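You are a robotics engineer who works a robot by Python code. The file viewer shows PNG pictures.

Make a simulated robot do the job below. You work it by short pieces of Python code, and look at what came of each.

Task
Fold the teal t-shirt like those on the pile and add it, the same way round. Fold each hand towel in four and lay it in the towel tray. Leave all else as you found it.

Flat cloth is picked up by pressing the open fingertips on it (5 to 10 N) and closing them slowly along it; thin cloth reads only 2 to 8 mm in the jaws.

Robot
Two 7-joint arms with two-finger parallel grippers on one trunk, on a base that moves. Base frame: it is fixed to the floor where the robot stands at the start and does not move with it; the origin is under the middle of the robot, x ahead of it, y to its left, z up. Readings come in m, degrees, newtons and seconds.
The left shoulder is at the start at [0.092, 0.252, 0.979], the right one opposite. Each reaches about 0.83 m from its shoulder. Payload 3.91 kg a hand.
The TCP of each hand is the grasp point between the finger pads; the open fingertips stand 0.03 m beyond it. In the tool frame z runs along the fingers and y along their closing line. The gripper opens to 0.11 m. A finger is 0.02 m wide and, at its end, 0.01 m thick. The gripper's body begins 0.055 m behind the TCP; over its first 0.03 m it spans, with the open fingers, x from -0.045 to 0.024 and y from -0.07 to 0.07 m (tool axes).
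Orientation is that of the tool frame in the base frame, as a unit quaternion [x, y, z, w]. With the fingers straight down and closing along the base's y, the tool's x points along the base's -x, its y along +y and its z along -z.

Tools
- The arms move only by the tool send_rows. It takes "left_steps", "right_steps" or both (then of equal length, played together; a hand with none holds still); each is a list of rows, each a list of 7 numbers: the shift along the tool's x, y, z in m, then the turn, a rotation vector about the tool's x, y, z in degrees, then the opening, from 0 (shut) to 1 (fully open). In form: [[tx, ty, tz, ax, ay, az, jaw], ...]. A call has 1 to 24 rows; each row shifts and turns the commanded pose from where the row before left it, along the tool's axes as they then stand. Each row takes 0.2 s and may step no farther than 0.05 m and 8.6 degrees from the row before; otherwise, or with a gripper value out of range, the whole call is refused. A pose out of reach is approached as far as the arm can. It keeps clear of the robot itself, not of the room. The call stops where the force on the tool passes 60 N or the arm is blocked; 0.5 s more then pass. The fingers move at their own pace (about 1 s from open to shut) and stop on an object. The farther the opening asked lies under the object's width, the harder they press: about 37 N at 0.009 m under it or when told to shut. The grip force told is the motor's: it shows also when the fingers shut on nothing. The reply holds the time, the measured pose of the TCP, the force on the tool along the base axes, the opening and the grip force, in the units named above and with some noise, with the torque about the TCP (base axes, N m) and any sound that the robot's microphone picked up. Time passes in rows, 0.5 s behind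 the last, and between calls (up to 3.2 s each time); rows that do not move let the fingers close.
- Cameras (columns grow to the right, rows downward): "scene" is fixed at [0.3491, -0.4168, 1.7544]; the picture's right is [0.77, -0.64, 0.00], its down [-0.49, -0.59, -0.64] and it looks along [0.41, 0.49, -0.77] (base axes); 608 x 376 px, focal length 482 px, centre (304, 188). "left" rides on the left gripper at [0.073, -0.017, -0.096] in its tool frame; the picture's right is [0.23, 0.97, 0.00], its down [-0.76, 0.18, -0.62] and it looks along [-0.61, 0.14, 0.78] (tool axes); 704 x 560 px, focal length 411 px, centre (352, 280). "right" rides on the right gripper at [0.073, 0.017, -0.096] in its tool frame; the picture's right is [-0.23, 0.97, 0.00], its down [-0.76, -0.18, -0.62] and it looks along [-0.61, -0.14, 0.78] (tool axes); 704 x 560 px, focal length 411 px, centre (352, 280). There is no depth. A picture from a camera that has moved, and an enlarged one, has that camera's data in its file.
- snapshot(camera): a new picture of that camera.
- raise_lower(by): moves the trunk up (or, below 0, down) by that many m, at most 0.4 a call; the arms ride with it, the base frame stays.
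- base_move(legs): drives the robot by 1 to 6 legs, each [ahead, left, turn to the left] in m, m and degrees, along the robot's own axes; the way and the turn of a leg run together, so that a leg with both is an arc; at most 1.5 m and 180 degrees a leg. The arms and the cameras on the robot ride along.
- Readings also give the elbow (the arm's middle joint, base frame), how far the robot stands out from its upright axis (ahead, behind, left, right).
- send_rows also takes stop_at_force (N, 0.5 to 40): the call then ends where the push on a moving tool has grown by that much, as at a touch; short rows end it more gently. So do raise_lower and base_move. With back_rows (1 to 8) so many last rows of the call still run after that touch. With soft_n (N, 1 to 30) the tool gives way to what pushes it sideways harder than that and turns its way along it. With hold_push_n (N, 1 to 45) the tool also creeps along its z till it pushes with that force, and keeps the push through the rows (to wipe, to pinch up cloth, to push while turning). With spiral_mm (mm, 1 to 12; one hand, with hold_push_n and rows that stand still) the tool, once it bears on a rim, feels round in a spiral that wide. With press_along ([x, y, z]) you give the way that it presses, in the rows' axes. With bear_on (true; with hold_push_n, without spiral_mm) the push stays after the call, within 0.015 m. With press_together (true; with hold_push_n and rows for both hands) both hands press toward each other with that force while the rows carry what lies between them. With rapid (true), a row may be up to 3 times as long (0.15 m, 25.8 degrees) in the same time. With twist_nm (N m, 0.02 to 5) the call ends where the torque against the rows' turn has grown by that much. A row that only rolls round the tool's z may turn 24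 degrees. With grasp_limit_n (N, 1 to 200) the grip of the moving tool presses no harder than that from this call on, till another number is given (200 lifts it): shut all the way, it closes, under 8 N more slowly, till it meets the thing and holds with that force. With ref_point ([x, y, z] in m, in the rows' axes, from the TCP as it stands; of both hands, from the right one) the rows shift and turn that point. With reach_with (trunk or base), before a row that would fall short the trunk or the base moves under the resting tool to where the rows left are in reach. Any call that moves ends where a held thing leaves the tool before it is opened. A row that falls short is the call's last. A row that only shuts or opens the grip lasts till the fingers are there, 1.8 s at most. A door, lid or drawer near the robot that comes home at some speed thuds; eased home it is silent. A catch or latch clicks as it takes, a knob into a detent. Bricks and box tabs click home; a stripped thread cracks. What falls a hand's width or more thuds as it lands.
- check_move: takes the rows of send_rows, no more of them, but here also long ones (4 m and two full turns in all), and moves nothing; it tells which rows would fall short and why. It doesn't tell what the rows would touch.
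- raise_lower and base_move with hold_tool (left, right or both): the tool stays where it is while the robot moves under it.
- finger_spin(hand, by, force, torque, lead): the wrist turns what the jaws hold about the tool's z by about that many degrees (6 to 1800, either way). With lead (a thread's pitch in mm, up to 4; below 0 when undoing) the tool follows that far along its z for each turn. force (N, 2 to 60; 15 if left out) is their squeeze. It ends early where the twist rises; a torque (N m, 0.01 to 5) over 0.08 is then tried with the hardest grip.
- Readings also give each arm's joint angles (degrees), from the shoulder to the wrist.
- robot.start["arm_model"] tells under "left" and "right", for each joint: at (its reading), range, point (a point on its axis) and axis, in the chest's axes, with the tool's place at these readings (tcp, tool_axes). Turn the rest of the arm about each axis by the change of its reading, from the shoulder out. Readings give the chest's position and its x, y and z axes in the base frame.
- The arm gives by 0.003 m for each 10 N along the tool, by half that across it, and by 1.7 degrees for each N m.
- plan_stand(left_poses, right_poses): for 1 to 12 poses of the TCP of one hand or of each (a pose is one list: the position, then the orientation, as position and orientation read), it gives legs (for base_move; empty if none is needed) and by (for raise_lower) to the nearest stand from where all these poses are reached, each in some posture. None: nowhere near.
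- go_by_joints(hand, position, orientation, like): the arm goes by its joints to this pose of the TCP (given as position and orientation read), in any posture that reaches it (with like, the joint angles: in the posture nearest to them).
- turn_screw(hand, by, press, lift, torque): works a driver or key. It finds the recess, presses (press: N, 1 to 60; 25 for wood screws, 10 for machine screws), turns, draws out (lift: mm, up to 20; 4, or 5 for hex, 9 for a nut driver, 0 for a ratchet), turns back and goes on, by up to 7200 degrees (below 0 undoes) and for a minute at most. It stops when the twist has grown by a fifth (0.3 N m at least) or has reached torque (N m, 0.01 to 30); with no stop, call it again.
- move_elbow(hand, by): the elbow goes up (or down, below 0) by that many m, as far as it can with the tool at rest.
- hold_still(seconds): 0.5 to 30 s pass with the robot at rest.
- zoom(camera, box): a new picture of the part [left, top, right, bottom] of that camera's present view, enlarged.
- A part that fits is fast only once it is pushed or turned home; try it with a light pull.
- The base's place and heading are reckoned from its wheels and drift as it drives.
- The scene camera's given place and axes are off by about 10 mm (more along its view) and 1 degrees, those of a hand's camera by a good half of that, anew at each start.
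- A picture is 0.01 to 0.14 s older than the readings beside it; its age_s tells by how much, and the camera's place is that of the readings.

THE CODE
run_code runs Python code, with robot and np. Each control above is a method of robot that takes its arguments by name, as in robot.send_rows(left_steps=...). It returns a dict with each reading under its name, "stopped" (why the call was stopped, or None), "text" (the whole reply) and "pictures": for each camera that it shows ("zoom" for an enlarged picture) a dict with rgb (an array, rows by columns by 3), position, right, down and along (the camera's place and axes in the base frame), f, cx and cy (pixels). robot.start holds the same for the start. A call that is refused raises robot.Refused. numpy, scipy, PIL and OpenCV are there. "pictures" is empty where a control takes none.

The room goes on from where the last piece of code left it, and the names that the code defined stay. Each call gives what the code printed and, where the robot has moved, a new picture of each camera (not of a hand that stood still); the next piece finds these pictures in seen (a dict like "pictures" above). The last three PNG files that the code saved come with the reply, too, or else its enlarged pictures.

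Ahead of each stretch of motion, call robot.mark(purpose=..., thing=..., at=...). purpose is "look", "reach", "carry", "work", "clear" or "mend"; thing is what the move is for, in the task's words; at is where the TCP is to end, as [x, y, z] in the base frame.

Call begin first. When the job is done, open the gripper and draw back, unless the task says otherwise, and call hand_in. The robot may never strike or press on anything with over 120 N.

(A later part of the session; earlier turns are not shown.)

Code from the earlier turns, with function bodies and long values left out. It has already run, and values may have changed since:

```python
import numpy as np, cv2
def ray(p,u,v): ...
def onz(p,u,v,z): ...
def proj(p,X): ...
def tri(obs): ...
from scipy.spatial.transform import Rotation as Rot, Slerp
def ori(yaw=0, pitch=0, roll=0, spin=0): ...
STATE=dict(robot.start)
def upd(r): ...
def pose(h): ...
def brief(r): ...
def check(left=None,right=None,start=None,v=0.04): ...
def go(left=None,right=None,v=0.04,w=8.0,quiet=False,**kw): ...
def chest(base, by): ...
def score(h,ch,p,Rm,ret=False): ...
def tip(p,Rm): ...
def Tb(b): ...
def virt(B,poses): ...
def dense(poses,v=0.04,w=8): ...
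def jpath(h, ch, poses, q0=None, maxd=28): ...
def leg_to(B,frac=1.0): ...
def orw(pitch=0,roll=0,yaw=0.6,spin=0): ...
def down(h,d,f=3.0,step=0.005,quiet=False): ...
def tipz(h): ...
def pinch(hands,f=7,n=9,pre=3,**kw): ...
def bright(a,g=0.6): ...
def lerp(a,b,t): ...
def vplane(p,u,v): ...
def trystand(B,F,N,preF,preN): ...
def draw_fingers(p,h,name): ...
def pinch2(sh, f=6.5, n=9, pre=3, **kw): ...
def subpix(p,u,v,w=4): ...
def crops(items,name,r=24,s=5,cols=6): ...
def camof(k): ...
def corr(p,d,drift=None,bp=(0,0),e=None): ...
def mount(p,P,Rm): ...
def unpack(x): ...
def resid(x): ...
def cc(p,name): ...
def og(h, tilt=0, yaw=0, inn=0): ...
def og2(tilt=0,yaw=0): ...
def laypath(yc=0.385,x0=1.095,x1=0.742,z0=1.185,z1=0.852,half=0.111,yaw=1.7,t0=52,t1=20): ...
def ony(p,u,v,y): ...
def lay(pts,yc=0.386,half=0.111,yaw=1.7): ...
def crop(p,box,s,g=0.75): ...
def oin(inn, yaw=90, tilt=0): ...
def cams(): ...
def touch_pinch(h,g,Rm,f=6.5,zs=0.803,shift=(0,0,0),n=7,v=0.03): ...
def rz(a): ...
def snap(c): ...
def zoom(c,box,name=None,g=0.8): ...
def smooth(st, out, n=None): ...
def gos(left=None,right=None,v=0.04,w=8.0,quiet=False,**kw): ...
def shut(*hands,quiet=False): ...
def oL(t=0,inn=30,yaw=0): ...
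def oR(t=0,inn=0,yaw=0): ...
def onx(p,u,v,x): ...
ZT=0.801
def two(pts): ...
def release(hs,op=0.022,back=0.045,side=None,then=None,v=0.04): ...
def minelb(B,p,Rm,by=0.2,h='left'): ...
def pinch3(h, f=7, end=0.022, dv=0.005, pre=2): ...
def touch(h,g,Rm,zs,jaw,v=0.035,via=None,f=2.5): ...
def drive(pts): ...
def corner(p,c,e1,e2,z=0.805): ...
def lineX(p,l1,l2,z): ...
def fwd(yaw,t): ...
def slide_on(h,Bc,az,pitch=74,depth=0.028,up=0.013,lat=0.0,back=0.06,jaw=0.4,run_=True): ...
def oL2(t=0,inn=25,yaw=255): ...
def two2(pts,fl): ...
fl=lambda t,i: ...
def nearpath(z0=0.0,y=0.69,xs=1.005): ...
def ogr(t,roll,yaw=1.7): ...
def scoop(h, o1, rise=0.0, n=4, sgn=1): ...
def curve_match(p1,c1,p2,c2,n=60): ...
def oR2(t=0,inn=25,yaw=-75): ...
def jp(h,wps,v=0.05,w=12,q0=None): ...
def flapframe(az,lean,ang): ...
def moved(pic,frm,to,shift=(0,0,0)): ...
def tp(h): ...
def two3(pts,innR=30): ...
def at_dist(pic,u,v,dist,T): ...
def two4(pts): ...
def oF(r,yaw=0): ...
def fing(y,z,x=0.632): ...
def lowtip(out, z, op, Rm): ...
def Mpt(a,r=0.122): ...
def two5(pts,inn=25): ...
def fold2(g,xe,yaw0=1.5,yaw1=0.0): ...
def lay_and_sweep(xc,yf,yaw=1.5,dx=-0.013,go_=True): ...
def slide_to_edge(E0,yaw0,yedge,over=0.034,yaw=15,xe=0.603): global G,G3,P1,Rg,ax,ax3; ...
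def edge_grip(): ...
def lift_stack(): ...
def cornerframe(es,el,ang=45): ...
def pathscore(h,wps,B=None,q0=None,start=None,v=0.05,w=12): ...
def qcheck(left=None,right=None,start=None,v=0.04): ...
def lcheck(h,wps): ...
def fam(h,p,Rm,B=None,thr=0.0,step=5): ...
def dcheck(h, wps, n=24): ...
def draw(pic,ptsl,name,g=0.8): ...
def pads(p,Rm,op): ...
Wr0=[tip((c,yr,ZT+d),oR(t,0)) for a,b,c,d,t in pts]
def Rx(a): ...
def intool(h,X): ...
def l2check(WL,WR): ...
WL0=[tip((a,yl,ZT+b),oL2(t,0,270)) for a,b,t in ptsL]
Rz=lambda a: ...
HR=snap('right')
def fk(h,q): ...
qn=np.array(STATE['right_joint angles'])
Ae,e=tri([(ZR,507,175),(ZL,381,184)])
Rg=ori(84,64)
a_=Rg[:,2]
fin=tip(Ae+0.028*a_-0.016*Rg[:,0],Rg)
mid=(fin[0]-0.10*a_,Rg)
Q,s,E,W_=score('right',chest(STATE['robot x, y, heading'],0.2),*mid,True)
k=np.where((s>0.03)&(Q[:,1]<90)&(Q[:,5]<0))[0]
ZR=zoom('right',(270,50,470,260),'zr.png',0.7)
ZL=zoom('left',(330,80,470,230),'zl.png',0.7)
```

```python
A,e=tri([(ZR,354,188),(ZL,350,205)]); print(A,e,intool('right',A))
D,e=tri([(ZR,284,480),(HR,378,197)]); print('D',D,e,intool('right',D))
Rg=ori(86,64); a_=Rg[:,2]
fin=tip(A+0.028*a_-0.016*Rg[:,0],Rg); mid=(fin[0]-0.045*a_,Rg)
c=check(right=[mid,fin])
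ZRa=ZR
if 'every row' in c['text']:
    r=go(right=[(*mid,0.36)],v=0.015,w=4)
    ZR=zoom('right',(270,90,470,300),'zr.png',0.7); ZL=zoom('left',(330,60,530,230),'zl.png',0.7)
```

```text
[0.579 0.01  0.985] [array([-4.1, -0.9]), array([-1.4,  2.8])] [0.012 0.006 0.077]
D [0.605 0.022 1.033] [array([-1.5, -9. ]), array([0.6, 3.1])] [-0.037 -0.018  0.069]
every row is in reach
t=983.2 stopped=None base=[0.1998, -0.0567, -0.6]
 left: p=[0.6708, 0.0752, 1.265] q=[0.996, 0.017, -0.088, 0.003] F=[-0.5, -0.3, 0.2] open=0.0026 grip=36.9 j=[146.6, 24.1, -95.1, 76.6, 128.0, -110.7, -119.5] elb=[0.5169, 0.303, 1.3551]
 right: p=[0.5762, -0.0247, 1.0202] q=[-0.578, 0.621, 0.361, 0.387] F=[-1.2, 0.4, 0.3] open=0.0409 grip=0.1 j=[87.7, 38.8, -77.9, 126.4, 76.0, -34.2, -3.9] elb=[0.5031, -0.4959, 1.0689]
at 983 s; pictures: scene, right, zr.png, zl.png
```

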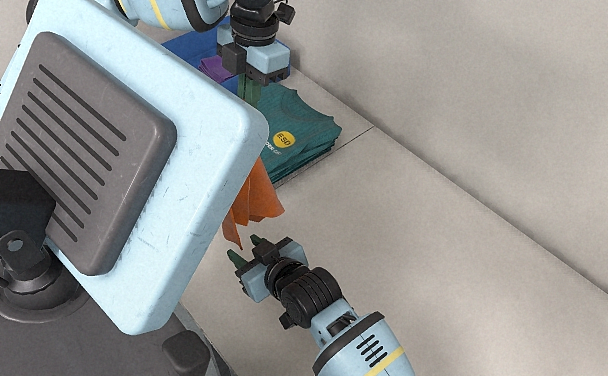

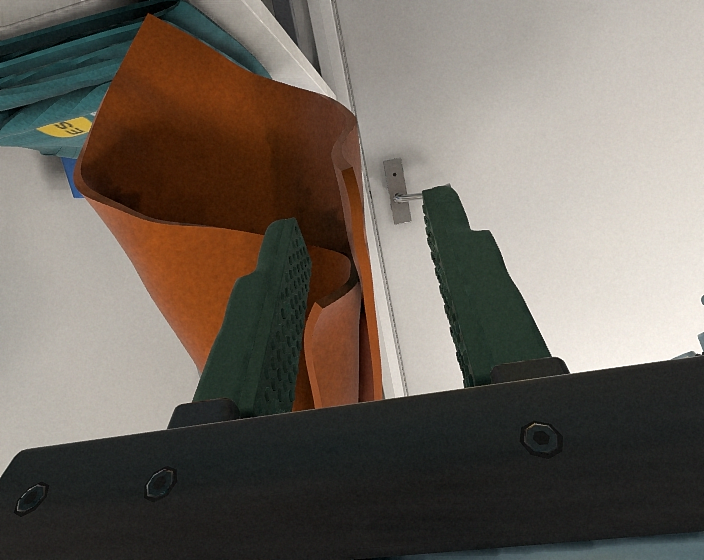

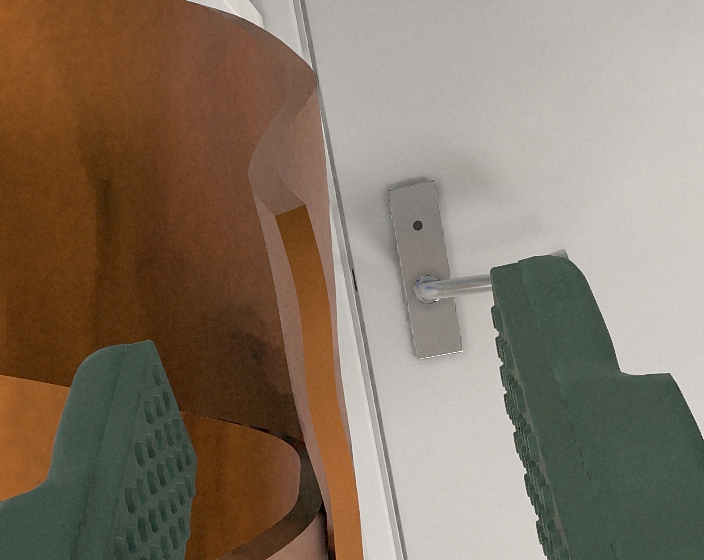

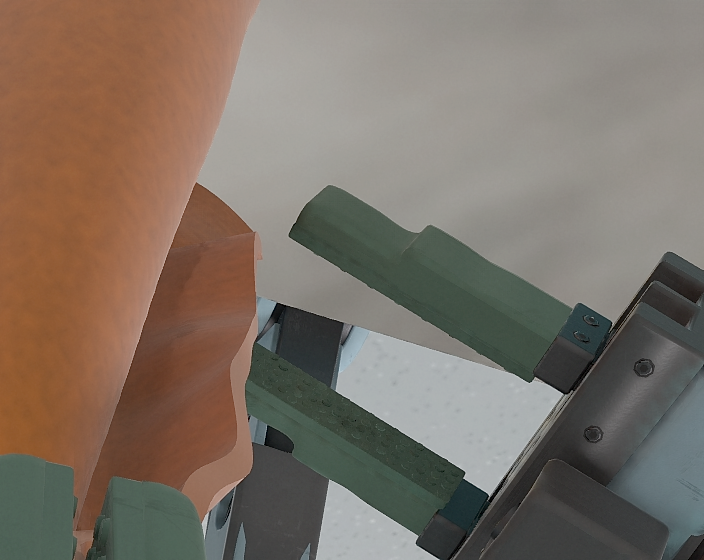

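```python
A2,e=tri([(ZR,290,210),(ZRa,354,188)]); print(A2,e,intool('right',A2))
A3,e=tri([(ZR,290,210),(ZL,256,245)]); print(A3,e,intool('right',A3))
print(proj(ZL,tp('right')+0.02*pose('right')[1][:,1]-0.01*pose('right')[1][:,0]),proj(ZL,tp('right')-0.02*pose('right')[1][:,1]-0.01*pose('right')[1][:,0]))
HR2=cams()['right']
D2,e=tri([(HR2,319,304),(ZRa,284,480)]); print('D',D2,e,intool('right',D2))
F2,e=tri([(HR2,358,270),(ZRa,352,435)]); print('D fold',F2,e,intool('right',F2))
```

```text
[0.579 0.003 0.986] [array([12.3,  2.5]), array([-9.1, -1.9])] [ 0.019 -0.001  0.01 ]
[0.581 0.009 0.985] [array([3. , 0.7]), array([ 0.7, -1.3])] [ 0.017 -0.002  0.016]
[238.571 369.366] [299.498 248.121]
D [0.604 0.015 1.034] [array([2. , 0.3]), array([-4.2, -0.7])] [-0.03  -0.025  0.001]
D fold [0.595 0.058 1.031] [array([-1.1,  0.1]), array([ 2.4, -0.1])] [-0.046 -0.013  0.041]
at 983 s; pictures: none, as the robot has not moved
```

```python
p,Rm=pose('right')
r=go(right=[(p+0.041*Rm[:,2]-0.001*Rm[:,1],Rm,0.34)],v=0.012,quiet=True)
ZR=zoom('right',(270,140,470,350),'zr.png',0.7)
r=shut('right')
ZRb=zoom('right',(270,140,470,350),'zrb.png',0.7)
```

```text
t=985.5 stopped=None base=[0.1998, -0.0567, -0.6]
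 left: p=[0.6708, 0.0752, 1.2649] q=[0.996, 0.017, -0.088, 0.003] F=[-0.4, -0.3, 0.1] open=0.0026 grip=36.4 j=[146.7, 24.1, -95.1, 76.6, 128.1, -110.8, -119.5] elb=[0.5169, 0.303, 1.3539]
 right: p=[0.5801, 0.0118, 1.0019] q=[-0.578, 0.621, 0.362, 0.386] F=[-1.3, 0.6, 0.4] open=0.0029 grip=37.0 j=[86.7, 32.1, -79.9, 121.9, 69.6, -33.8, 0.0] elb=[0.519, -0.4618, 1.0539]
at 986 s; pictures: scene, right, zr.png, zrb.png
```

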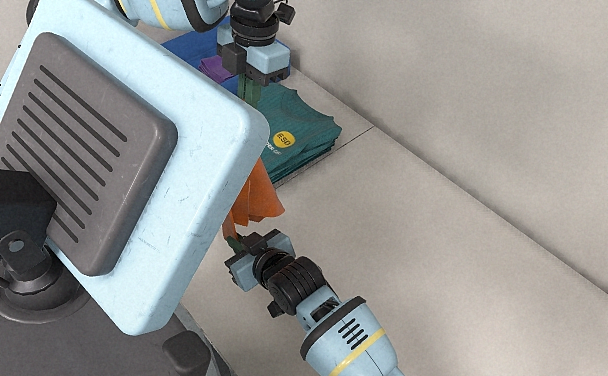

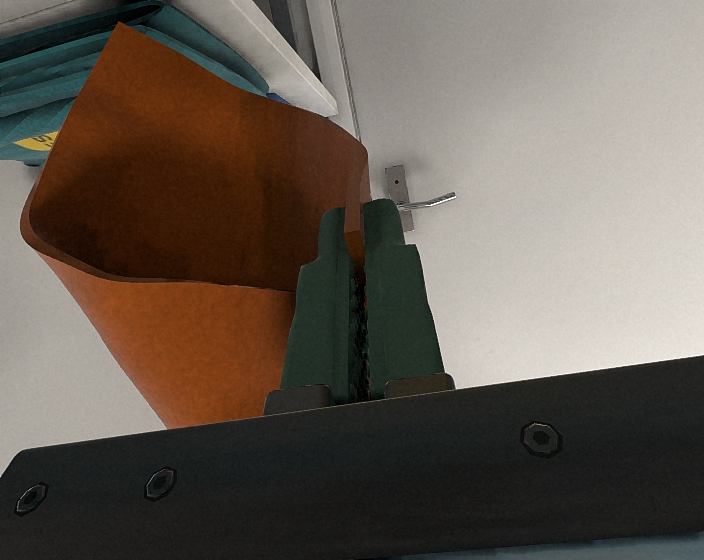

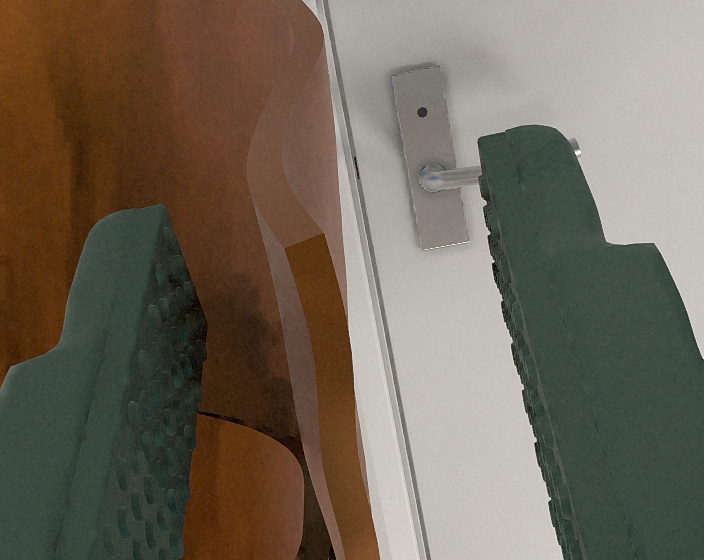

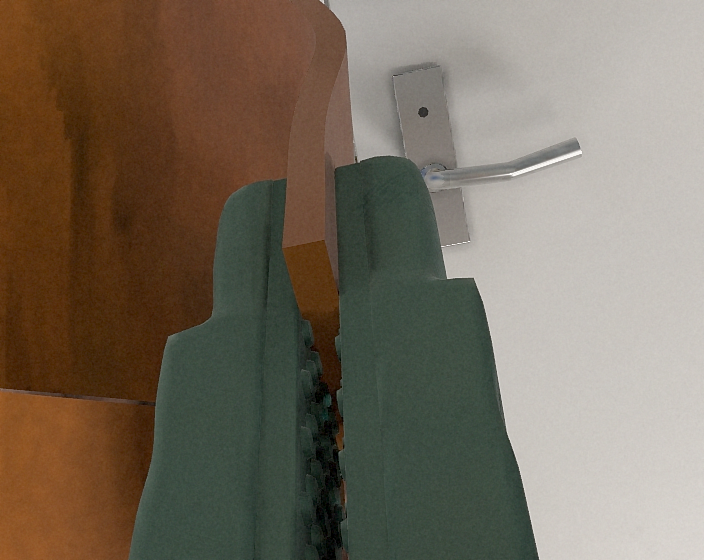

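```python
yl,yr=0.152,-0.146
WL=[tip((0.64,0.12,1.18),ori(-130,5)),tip((0.61,yl,1.08),oL2(0,0,270))]
WR=[tip((0.595,-0.06,1.05),ori(88,33)),tip((0.61,yr,1.08),oR(0))]
robot.mark(purpose='work',thing='orange hand towel',at=[0.61,yl,1.11])
print(l2check(WL+WL0[1:],WR+Wr0[1:]))
c=check(left=WL,right=WR)
if 'every row' in c['text']: r=gos(left=WL,right=WR,v=0.03,w=6)
```

```text
every row is in reach
every row is in reach
t=990.7 stopped=None base=[0.1998, -0.0567, -0.6]
 left: p=[0.6101, 0.1519, 1.1098] q=[0.709, 0.705, 0.001, -0.002] F=[-0.4, -0.2, 0.3] open=0.0026 grip=36.5 j=[149.1, 47.2, -111.9, 118.5, 114.4, -84.6, -24.5] elb=[0.46, 0.42, 1.318]
 right: p=[0.6091, -0.1466, 1.1102] q=[0.708, -0.707, 0.001, -0.001] F=[-0.6, 0.5, 0.2] open=0.0026 grip=37.0 j=[125.4, 28.9, -83.5, 111.2, 105.2, -97.6, -6.6] elb=[0.5451, -0.445, 1.2519]
at 991 s; pictures: scene, right, left
```

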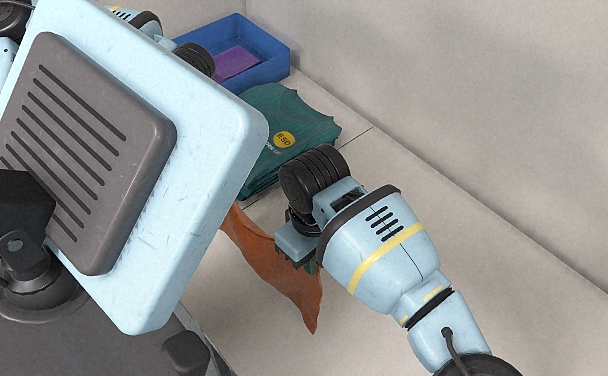

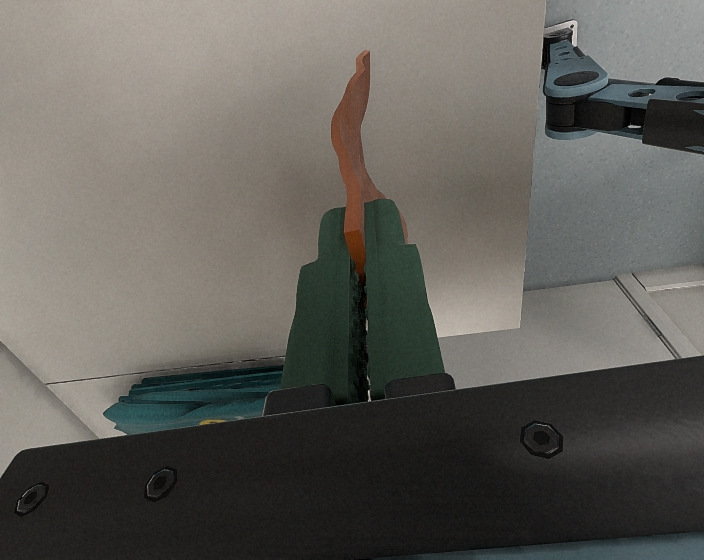

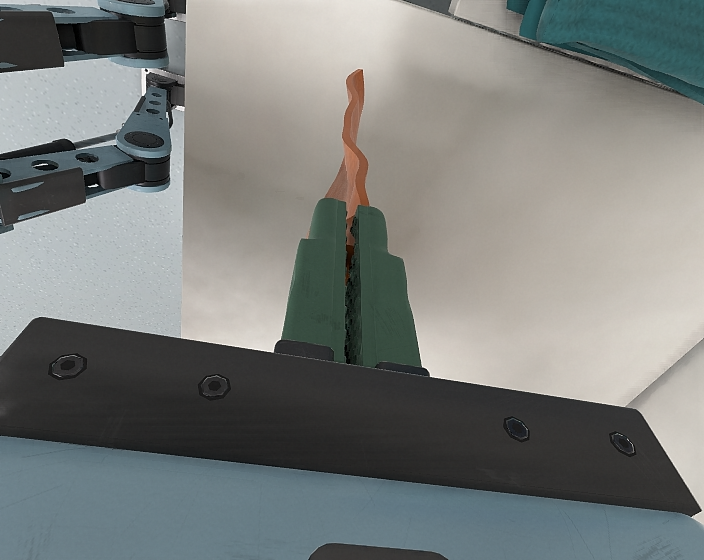

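```python
ZS=zoom('scene',(200,180,360,345),'zs.png',0.7)
ZR=zoom('right',(290,30,450,280),'zr.png',0.7)
ZL=zoom('left',(280,50,430,280),'zl.png',0.7)
HR=snap('right');HL=snap('left');HS=snap('scene')
print(tri([(HR,364,52),(HS,313,333)]))
for z in (0.85,0.86,0.87): print(onz(HR,364,52,z),onz(HL,359,70,z))
```

```text
(array([ 0.599, -0.174,  0.951]), [array([6.2, 8.7]), array([2.8, 1.4])])
[ 0.603 -0.162  0.85 ] [0.616 0.162 0.85 ]
[ 0.603 -0.163  0.86 ] [0.616 0.163 0.86 ]
[ 0.603 -0.165  0.87 ] [0.615 0.165 0.87 ]
at 993 s; pictures: zs.png, zr.png, zl.png
```

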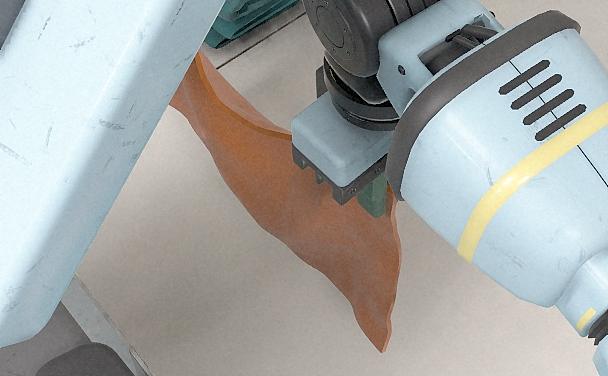

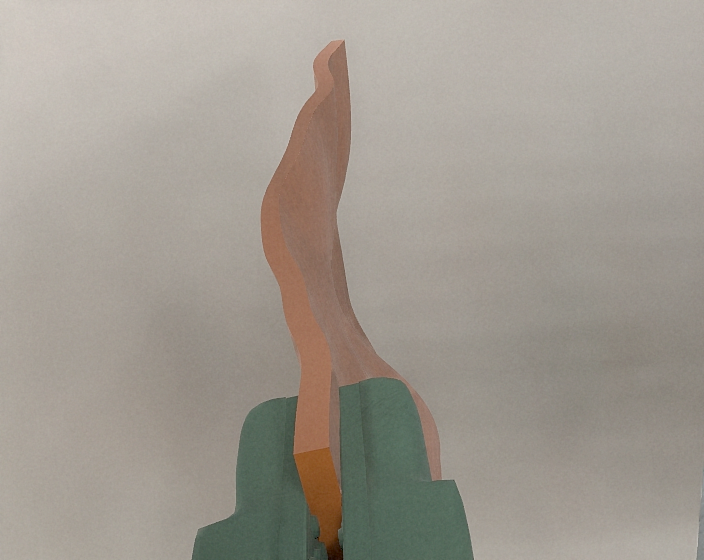

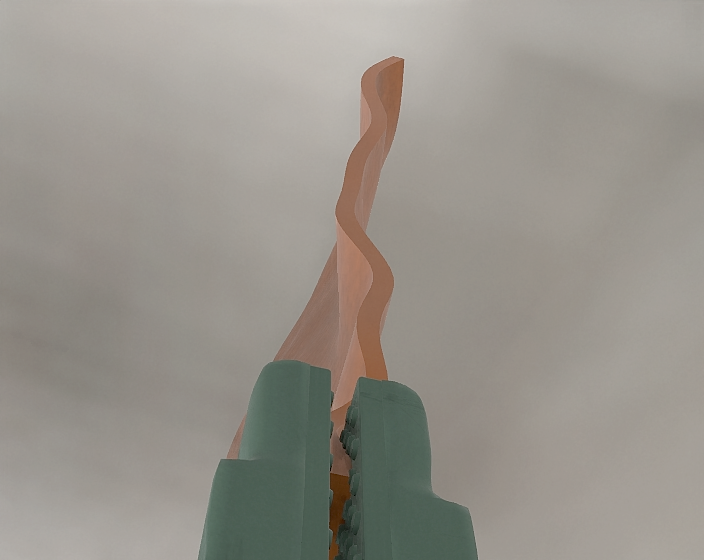

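```python
yl,yr=0.154,-0.149
def two6(pts):
    return [tip((a,yl,ZT+b),oL2(t,0,270)) for a,b,c,d,t in pts],[tip((c,yr,ZT+d),oR(t)) for a,b,c,d,t in pts]
out_=[(0.61,0.225,0.61,0.225,0),(0.62,0.2,0.62,0.2,0),(0.658,0.168,0.658,0.168,0),(0.77,0.085,0.77,0.085,3)]
WL,WR=two6(out_)
robot.mark(purpose='work',thing='orange hand towel',at=[0.77,yl,ZT+0.115])
c=check(left=WL,right=WR)
if 'every row' in c['text']: r=gos(left=WL,right=WR,v=0.022)
```

```text
every row is in reach
t=997.5 stopped=None base=[0.1998, -0.0567, -0.6]
 left: p=[0.7693, 0.1541, 0.9172] q=[0.705, 0.709, 0.018, 0.019] F=[-0.6, -0.3, 0.2] open=0.0026 grip=37.3 j=[123.0, 32.5, -119.0, 85.3, 99.1, -65.9, -40.0] elb=[0.548, 0.3511, 1.2169]
 right: p=[0.7683, -0.1481, 0.9163] q=[-0.706, 0.708, -0.019, 0.02] F=[-0.8, 0.6, 0.3] open=0.0026 grip=36.6 j=[107.7, 19.2, -95.0, 77.5, 84.4, -80.9, -31.3] elb=[0.572, -0.3911, 1.1469]
at 998 s; pictures: scene, right, left
```

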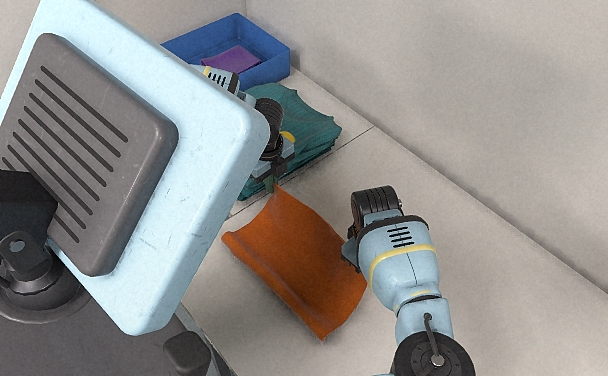

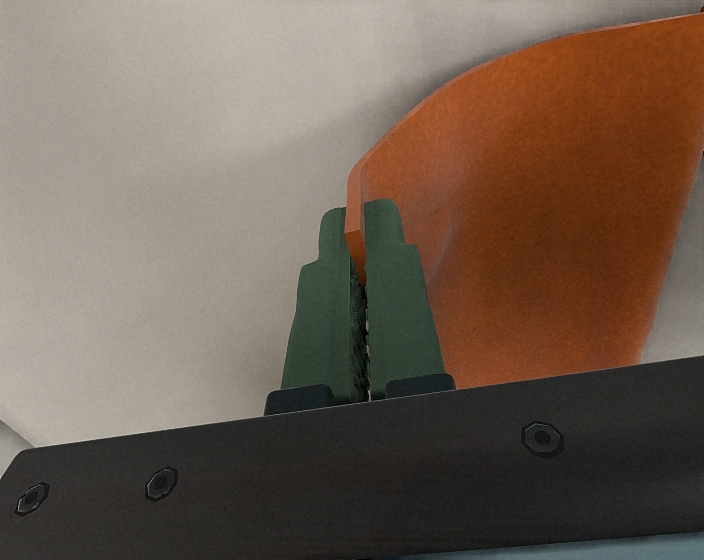

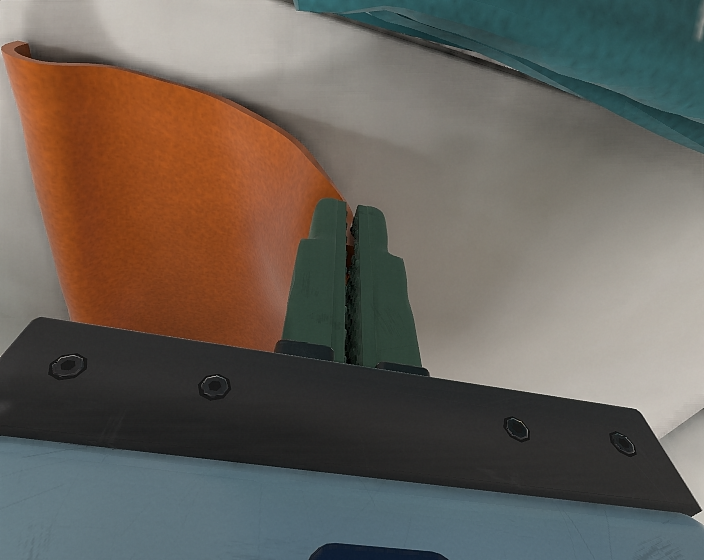

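```python
ZL=zoom('left',(0,0,200,160),'zl.png',0.7)
ZS=zoom('scene',(205,170,380,350),'zs.png',0.7)
ZR=zoom('right',(544,0,704,180),'zr.png',0.7)
HL=snap('left');HR=snap('right');HS=snap('scene')
print(onz(HL,24,43,ZT+0.003),onz(HL,4,50,ZT+0.015),onz(HL,70,318,ZT+0.015),onz(HR,642,362,ZT+0.015),onz(HR,703,150,ZT+0.015),onz(HR,703,10,ZT+0.003))
```

```text
[0.624 0.168 0.804] [0.623 0.167 0.816] [0.622 0.007 0.816] [0.62  0.035 0.816] [ 0.622 -0.117  0.816] [ 0.629 -0.172  0.804]
at 998 s; pictures: zl.png, zs.png, zr.png
```

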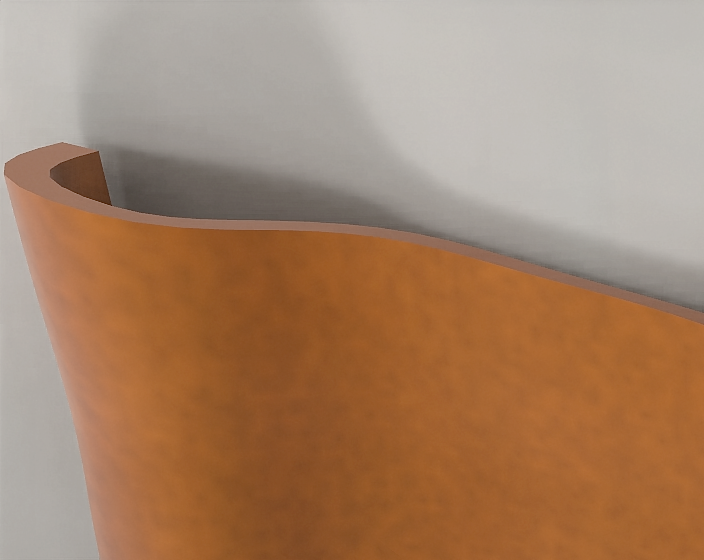

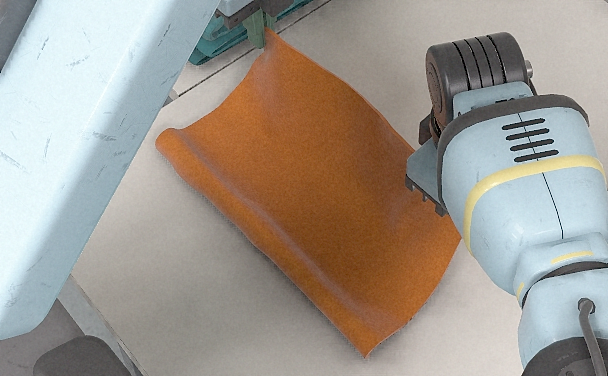

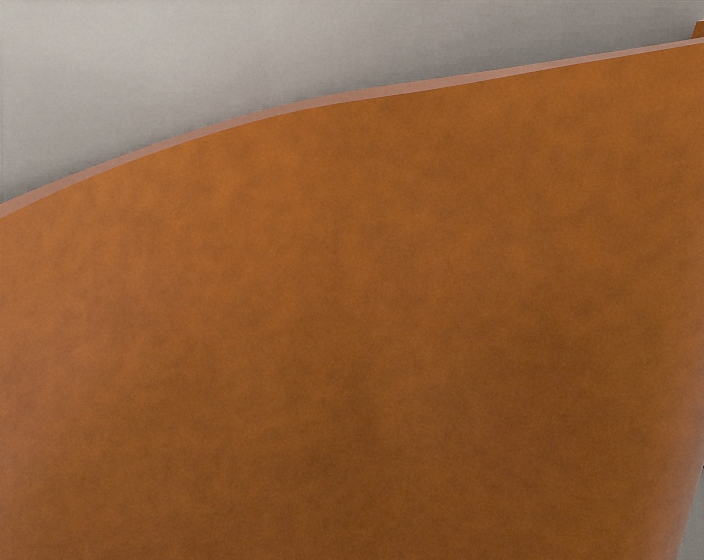

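```python
WL,WR=two6([(0.812,0.075,0.812,0.075,3)])
c=check(left=WL,right=WR)
if 'every row' in c['text']: r=gos(left=WL,right=WR,v=0.012)
ZS=zoom('scene',(215,150,400,340),'zs.png',0.7)
```

```text
every row is in reach
t=999.2 stopped=None base=[0.1998, -0.0567, -0.6]
 left: p=[0.8092, 0.154, 0.905] q=[0.705, 0.709, 0.019, 0.018] F=[-0.2, -0.3, 0.4] open=0.0026 grip=37.3 j=[119.0, 27.1, -118.1, 71.9, 102.2, -66.2, -47.9] elb=[0.5629, 0.3219, 1.201]
 right: p=[0.8105, -0.1491, 0.9053] q=[0.709, -0.705, 0.016, -0.018] F=[-0.5, 0.5, 0.3] open=0.0026 grip=36.6 j=[106.3, 13.3, -95.2, 61.9, 85.8, -79.5, -41.3] elb=[0.5779, -0.3579, 1.142]
at 999 s; pictures: scene, right, left, zs.png
```

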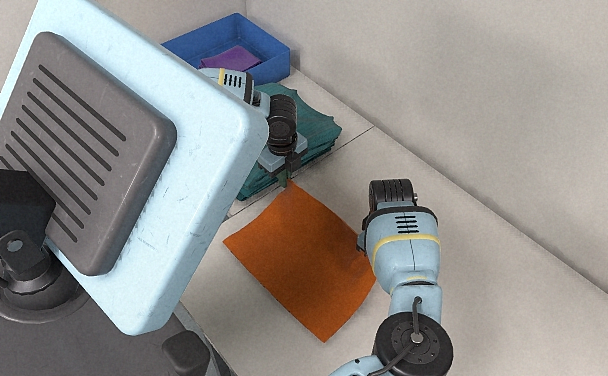

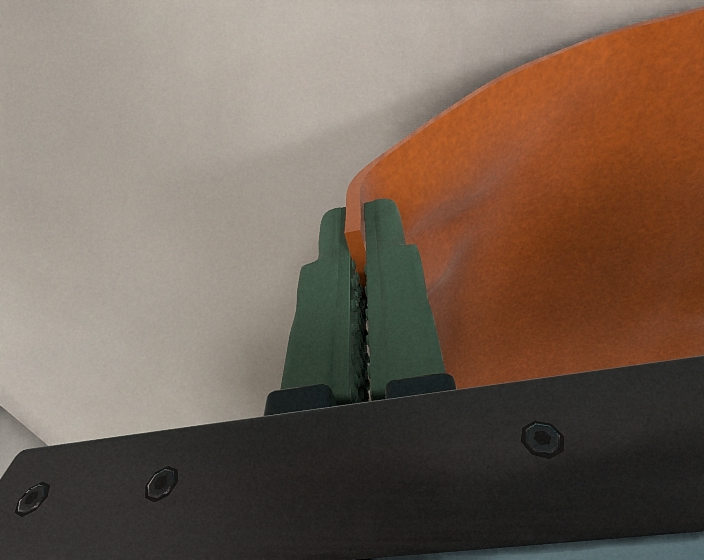

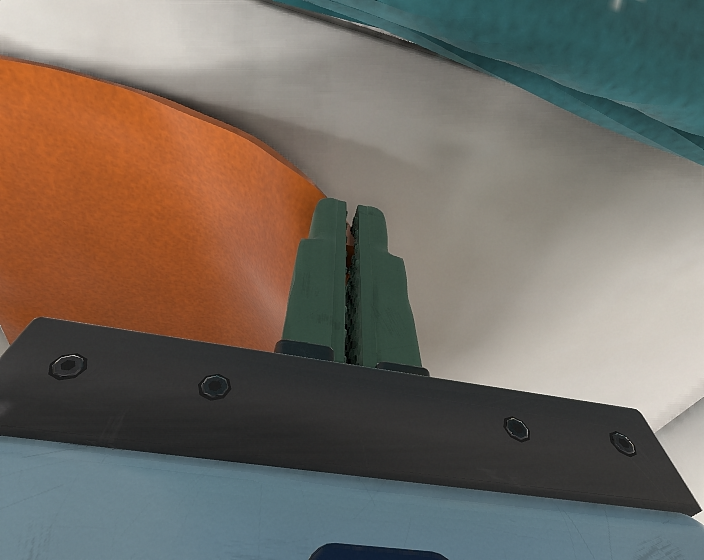

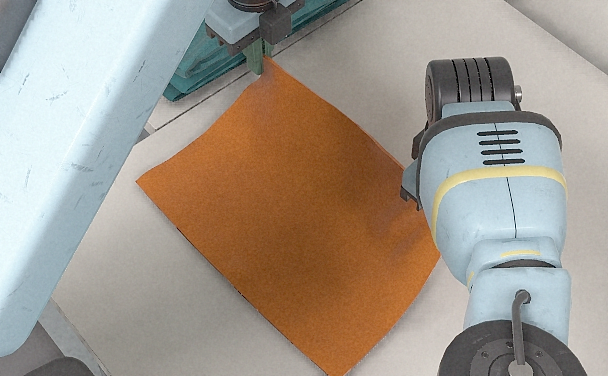

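```python
HS=cams()['scene']; print(onz(HS,222,240,ZT+0.003),onz(HS,325,343,ZT+0.003))
WL,WR=two6([(0.76,0.092,0.76,0.092,14),(0.705,0.06,0.705,0.06,28)])
robot.mark(purpose='work',thing='orange hand towel',at=[0.64,yl,ZT+0.04])
c=check(left=WL,right=WR)
if 'every row' in c['text']: r=gos(left=WL,right=WR,v=0.018,w=5)
```

```text
[0.622 0.187 0.804] [ 0.646 -0.155  0.804]
every row is in reach
t=1002.1 stopped=None base=[0.1998, -0.0567, -0.6]
 left: p=[0.6917, 0.1547, 0.8875] q=[0.688, 0.684, 0.171, 0.173] F=[-0.2, -0.5, 0.2] open=0.0026 grip=37.4 j=[121.3, 44.5, -124.9, 120.0, 48.7, -59.1, 2.1] elb=[0.5101, 0.41, 1.2029]
 right: p=[0.6914, -0.1484, 0.8877] q=[-0.685, 0.687, -0.171, 0.171] F=[-0.5, 0.5, 0.6] open=0.0026 grip=37.7 j=[106.2, 28.0, -105.4, 112.4, 48.8, -75.4, 3.8] elb=[0.5529, -0.4411, 1.139]
at 1002 s; pictures: scene, right, left
```

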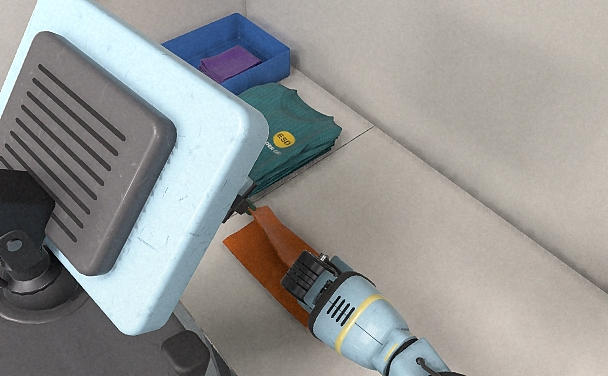

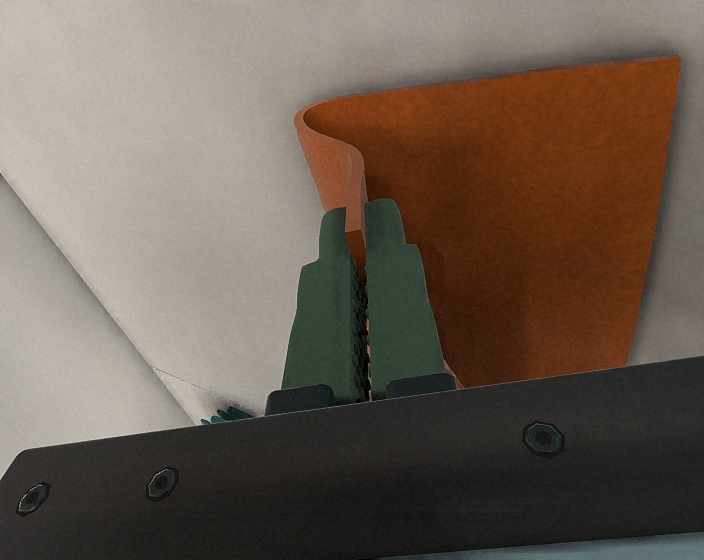

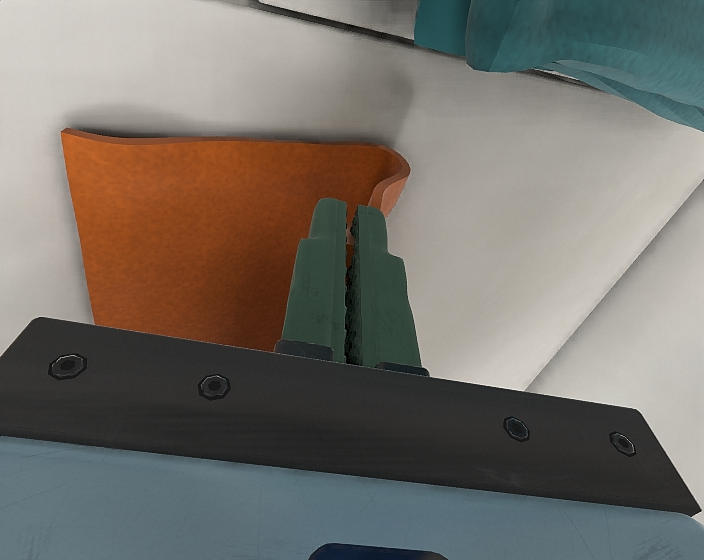

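```python
C=cams(); HL=C['left']; HR=C['right']
cl=onz(HL,62,131,ZT+0.004); cr=onz(HR,681,57,ZT+0.004); print(cl,cr,onz(HL,95,323,ZT+0.004),onz(HR,628,364,ZT+0.004))
print(onz(HL,300,141,ZT+0.004),onz(HR,400,88,ZT+0.004))
ZL=zoom('left',(290,170,420,290),'zl.png',0.7); ZR=zoom('right',(290,170,420,290),'zr.png',0.7)
def ray_tool(h,pic,u,v,xs):
    p,Rm=pose(h); o,d=ray(pic,u,v); o=Rm.T@(o-p-0.03*Rm[:,2]); d=Rm.T@d
    return [np.round(o+d*(x-o[0])/d[0],3) for x in xs]
print(ray_tool('left',HL,351,245,(0.008,0.011,0.014)),ray_tool('right',HR,352,232,(0.015,0.018,0.021)))
```

```text
[0.621 0.164 0.805] [ 0.623 -0.178  0.805] [0.618 0.071 0.805] [ 0.616 -0.043  0.805]
[0.709 0.163 0.805] [ 0.711 -0.178  0.805]
[array([ 0.008,  0.   , -0.025]), array([ 0.011, -0.   , -0.029]), array([ 0.014, -0.001, -0.034])] [array([ 0.015, -0.001, -0.023]), array([ 0.018, -0.   , -0.028]), array([ 0.021,  0.001, -0.033])]
at 1002 s; pictures: zl.png, zr.png
```

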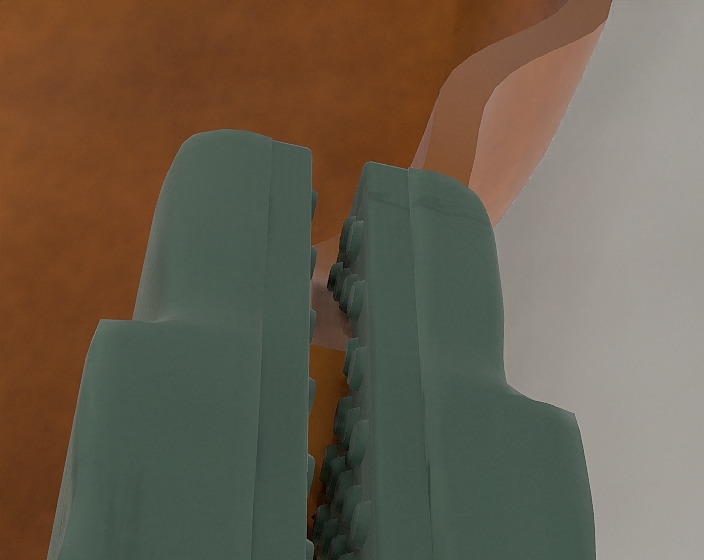

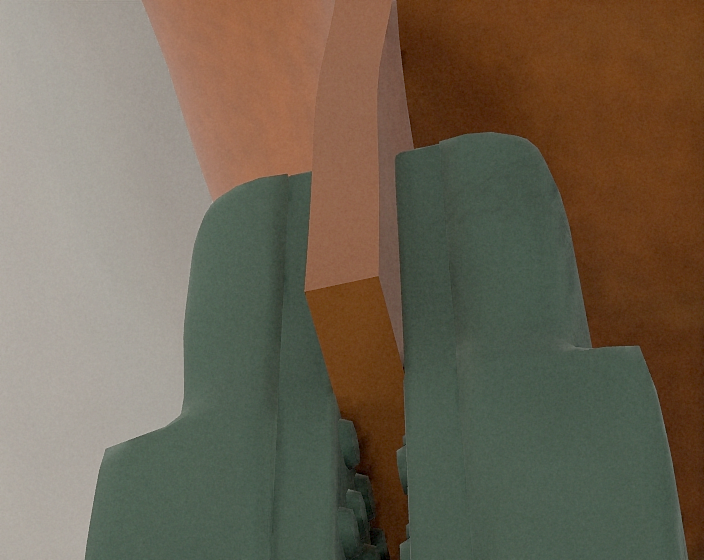

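```python
yl,yr=0.155,-0.156
WL,WR=two6([(0.651,0.018,0.654,0.018,38)])
c=check(left=WL,right=WR)
if 'every row' in c['text']: r=gos(left=WL,right=WR,v=0.013,w=4)
```

```text
every row is in reach
t=1004.7 stopped=None base=[0.1998, -0.0567, -0.6]
 left: p=[0.6337, 0.1549, 0.8427] q=[0.67, 0.668, 0.229, 0.231] F=[-0.2, -0.4, 0.4] open=0.0026 grip=36.9 j=[107.3, 48.0, -125.0, 130.2, 19.1, -70.0, 17.3] elb=[0.4938, 0.4248, 1.141]
 right: p=[0.636, -0.1568, 0.8426] q=[-0.668, 0.668, -0.233, 0.23] F=[-0.9, 0.8, 0.6] open=0.0026 grip=37.1 j=[98.5, 28.8, -112.7, 122.5, 25.1, -82.8, 18.2] elb=[0.542, -0.446, 1.095]
at 1005 s; pictures: scene, right, left
```

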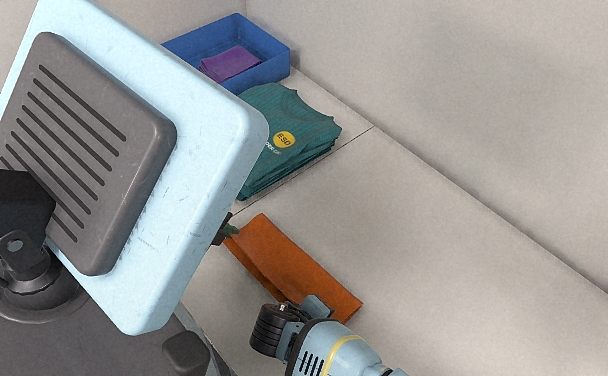

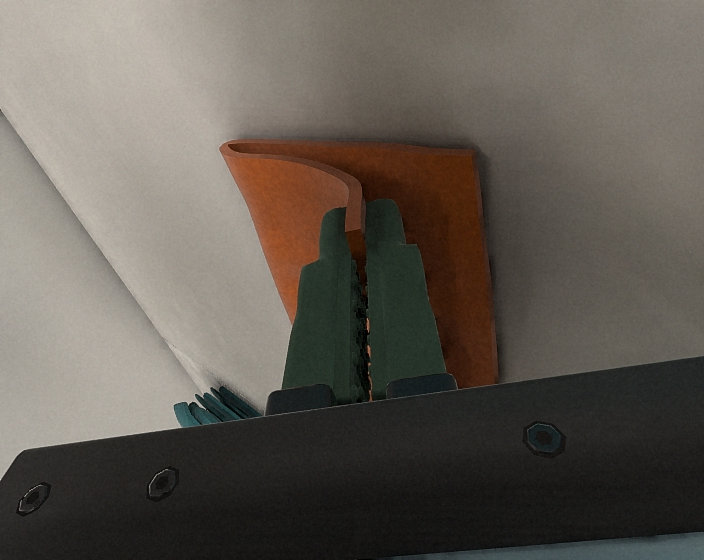

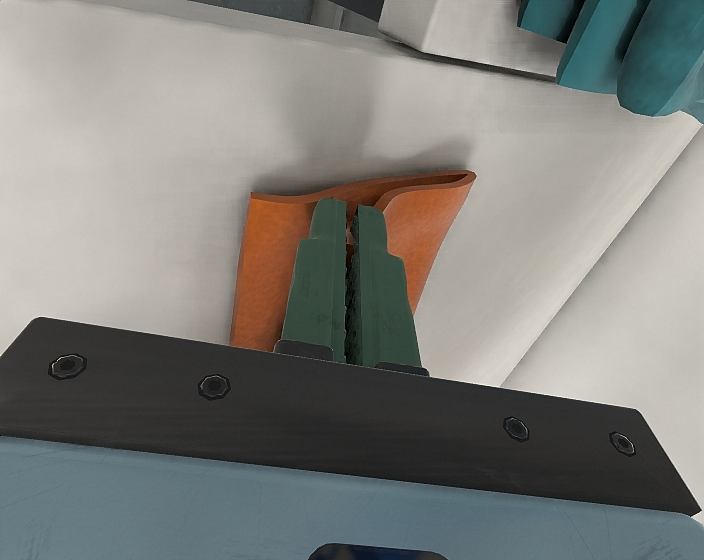

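```python
C=cams(); HL=C['left']; HR=C['right']
print(onz(HL,251,194,ZT+0.004),onz(HR,474,151,ZT+0.004),onz(HL,476,176,ZT+0.008),onz(HR,220,149,ZT+0.008))
thenL=[tip((0.635,0.06,0.905),Rot.from_euler('y',-16,degrees=True).as_matrix()@ori(305))+(0.35,),tip((0.685,-0.135,0.895),ori(0))+(0.05/0.11,)]
thenR=[tip((0.62,-0.25,0.91),oR(16))+(0.35,),tip((0.66,-0.40,1.0),ori(70,10))+(0.45,)]
robot.mark(purpose='clear',thing='orange hand towel',at=[0.685,-0.135,0.925])
r=release(['left','right'],op=0.026,back=0.042,side={'left':[-0.015,0,-0.005],'right':[-0.015,0,-0.005]},then={'left':thenL,'right':thenR})
```

```text
[0.62  0.165 0.805] [ 0.62  -0.182  0.805] [0.745 0.161 0.809] [ 0.741 -0.177  0.809]
every row is in reach
t=1009.7 stopped=None base=[0.1997, -0.0567, -0.6]
 left: p=[0.6856, -0.1349, 0.9251] q=[-0.003, 1.0, 0.001, 0.001] F=[-0.5, 0.1, 0.5] open=0.0486 grip=0.1 j=[105.2, -1.5, -91.5, 73.8, 83.3, -86.9, 76.4] elb=[0.5829, 0.1552, 1.1363]
 right: p=[0.658, -0.4052, 1.0295] q=[-0.572, 0.815, 0.052, 0.073] F=[-0.6, 0.7, 0.4] open=0.0497 grip=0.2 j=[123.0, 69.3, -96.2, 109.3, 100.2, -83.4, -30.9] elb=[0.391, -0.6101, 1.2019]
at 1010 s; pictures: scene, right, left
```

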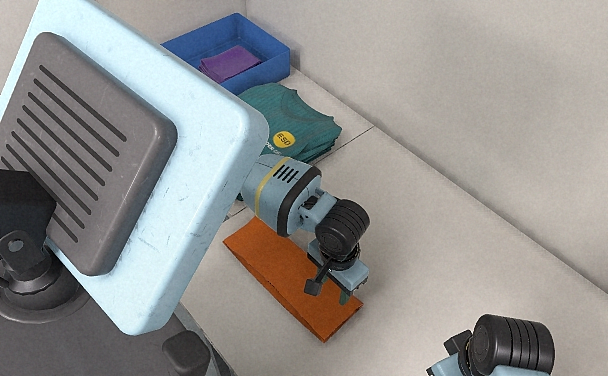

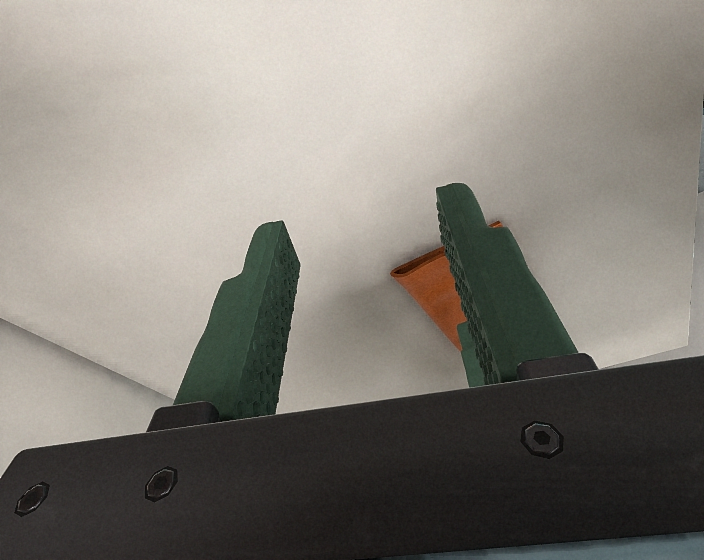

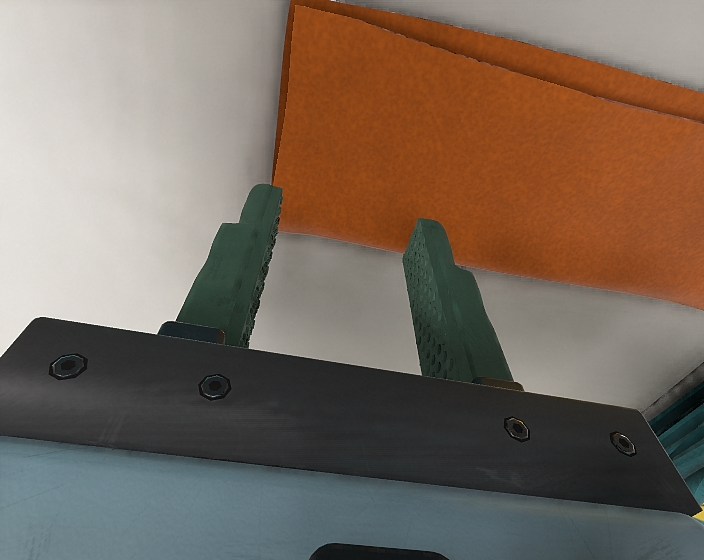

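```python
C=cams(); HL=C['left']; HR=C['right']; HS=C['scene']
for nm,(u,v),z in [('top corner',(295,5),0.008),('low corner',(291,0),0.004),('fold corner',(272,230),0.008),('top mid',(700,124),0.008),('low mid',(700,93),0.004),('fold mid',(700,309),0.008),('end',(275,180),0.006)]:
    print(nm,onz(HL,u,v,ZT+z))
print(onz(HR,391,274,ZT+0.008),onz(HR,500,222,ZT+0.004))
ZS=zoom('scene',(210,200,380,350),'zs.png',0.7)
```

```text
top corner [ 0.631 -0.171  0.809]
low corner [ 0.63  -0.174  0.805]
fold corner [ 0.75  -0.167  0.809]
top mid [0.633 0.044 0.809]
low mid [0.62  0.036 0.805]
fold mid [0.744 0.143 0.809]
end [ 0.717 -0.17   0.807]
[ 0.75  -0.178  0.809] [ 0.628 -0.179  0.805]
at 1010 s; pictures: zs.png
```

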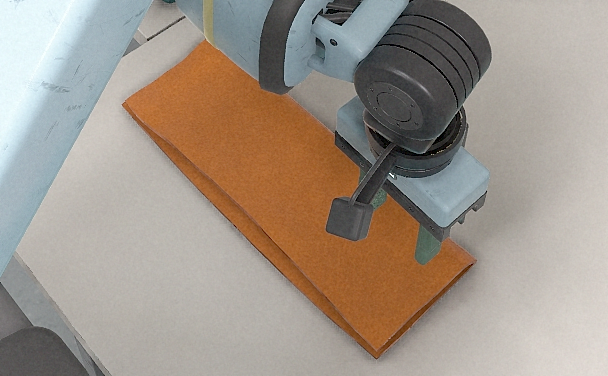

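```python
g=np.array([0.690,-0.136]); yaw=1.2
robot.mark(purpose='reach',thing='orange hand towel',at=[0.690,-0.136,ZT+0.037])
print(qcheck(left=[tip((*g,ZT+0.007),ori(yaw))]+fold2(g,0.683,yaw,yaw)))
touch('left',g,ori(yaw),ZT+0.007,0.05/0.11)
r=pinch3('left',f=6,end=0.024)
```

```text
every row is in reach
touch (array([ 0.69 , -0.137,  0.809]), np.float64(0.8084403867362988)) True
t=1015.6 stopped=None base=[0.1998, -0.0567, -0.6]
 left: p=[0.6891, -0.1357, 0.8361] q=[-0.011, 1.0, -0.004, -0.001] F=[-0.8, 0.6, 5.3] open=0.0092 grip=37.4 j=[97.1, -3.5, -95.9, 66.7, 78.0, -79.2, 73.8] elb=[0.5721, 0.1439, 1.088]
 right: p=[0.6577, -0.4053, 1.0293] q=[-0.572, 0.815, 0.052, 0.073] F=[-0.5, 0.2, 0.5] open=0.0497 grip=0.0 j=[123.0, 69.3, -96.2, 109.4, 100.1, -83.4, -30.8] elb=[0.391, -0.6101, 1.2019]
at 1016 s; pictures: scene, left
```

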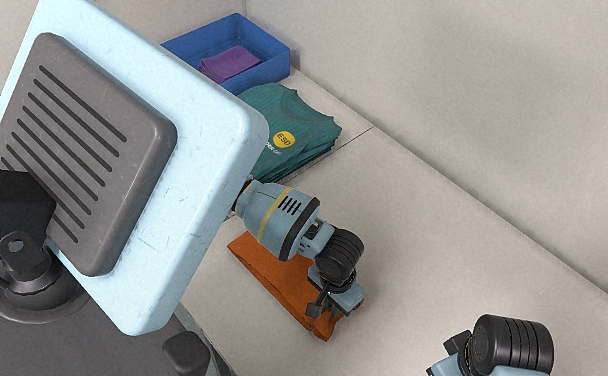

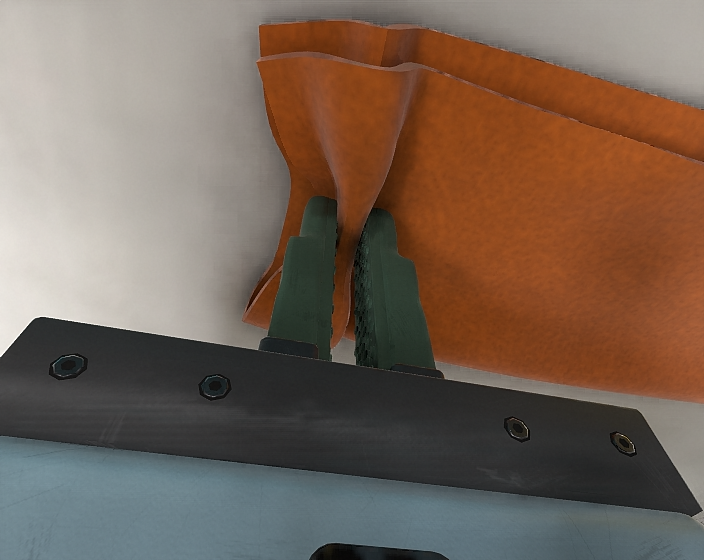

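```python
robot.mark(purpose='work',thing='orange hand towel',at=[0.683,0.095,ZT+0.07])
W=fold2(g,0.683,yaw,yaw)
c=check(left=W)
if 'every row' in c['text']: r=gos(left=W,v=0.02,w=5)
```

```text
every row is in reach
t=1022.5 stopped=None base=[0.1998, -0.0567, -0.6]
 left: p=[0.6821, 0.0932, 0.8696] q=[-0.007, 0.962, -0.271, 0.004] F=[-0.1, -0.2, 0.3] open=0.0081 grip=34.5 j=[86.9, 48.0, -81.2, 101.9, 91.7, -58.4, 48.1] elb=[0.4788, 0.4219, 1.077]
 right: p=[0.6581, -0.4054, 1.0292] q=[-0.572, 0.815, 0.052, 0.073] F=[-0.4, 0.2, 0.5] open=0.0497 grip=0.1 j=[123.1, 69.3, -96.2, 109.4, 100.1, -83.5, -30.8] elb=[0.3908, -0.61, 1.2011]
at 1023 s; pictures: scene, left
```

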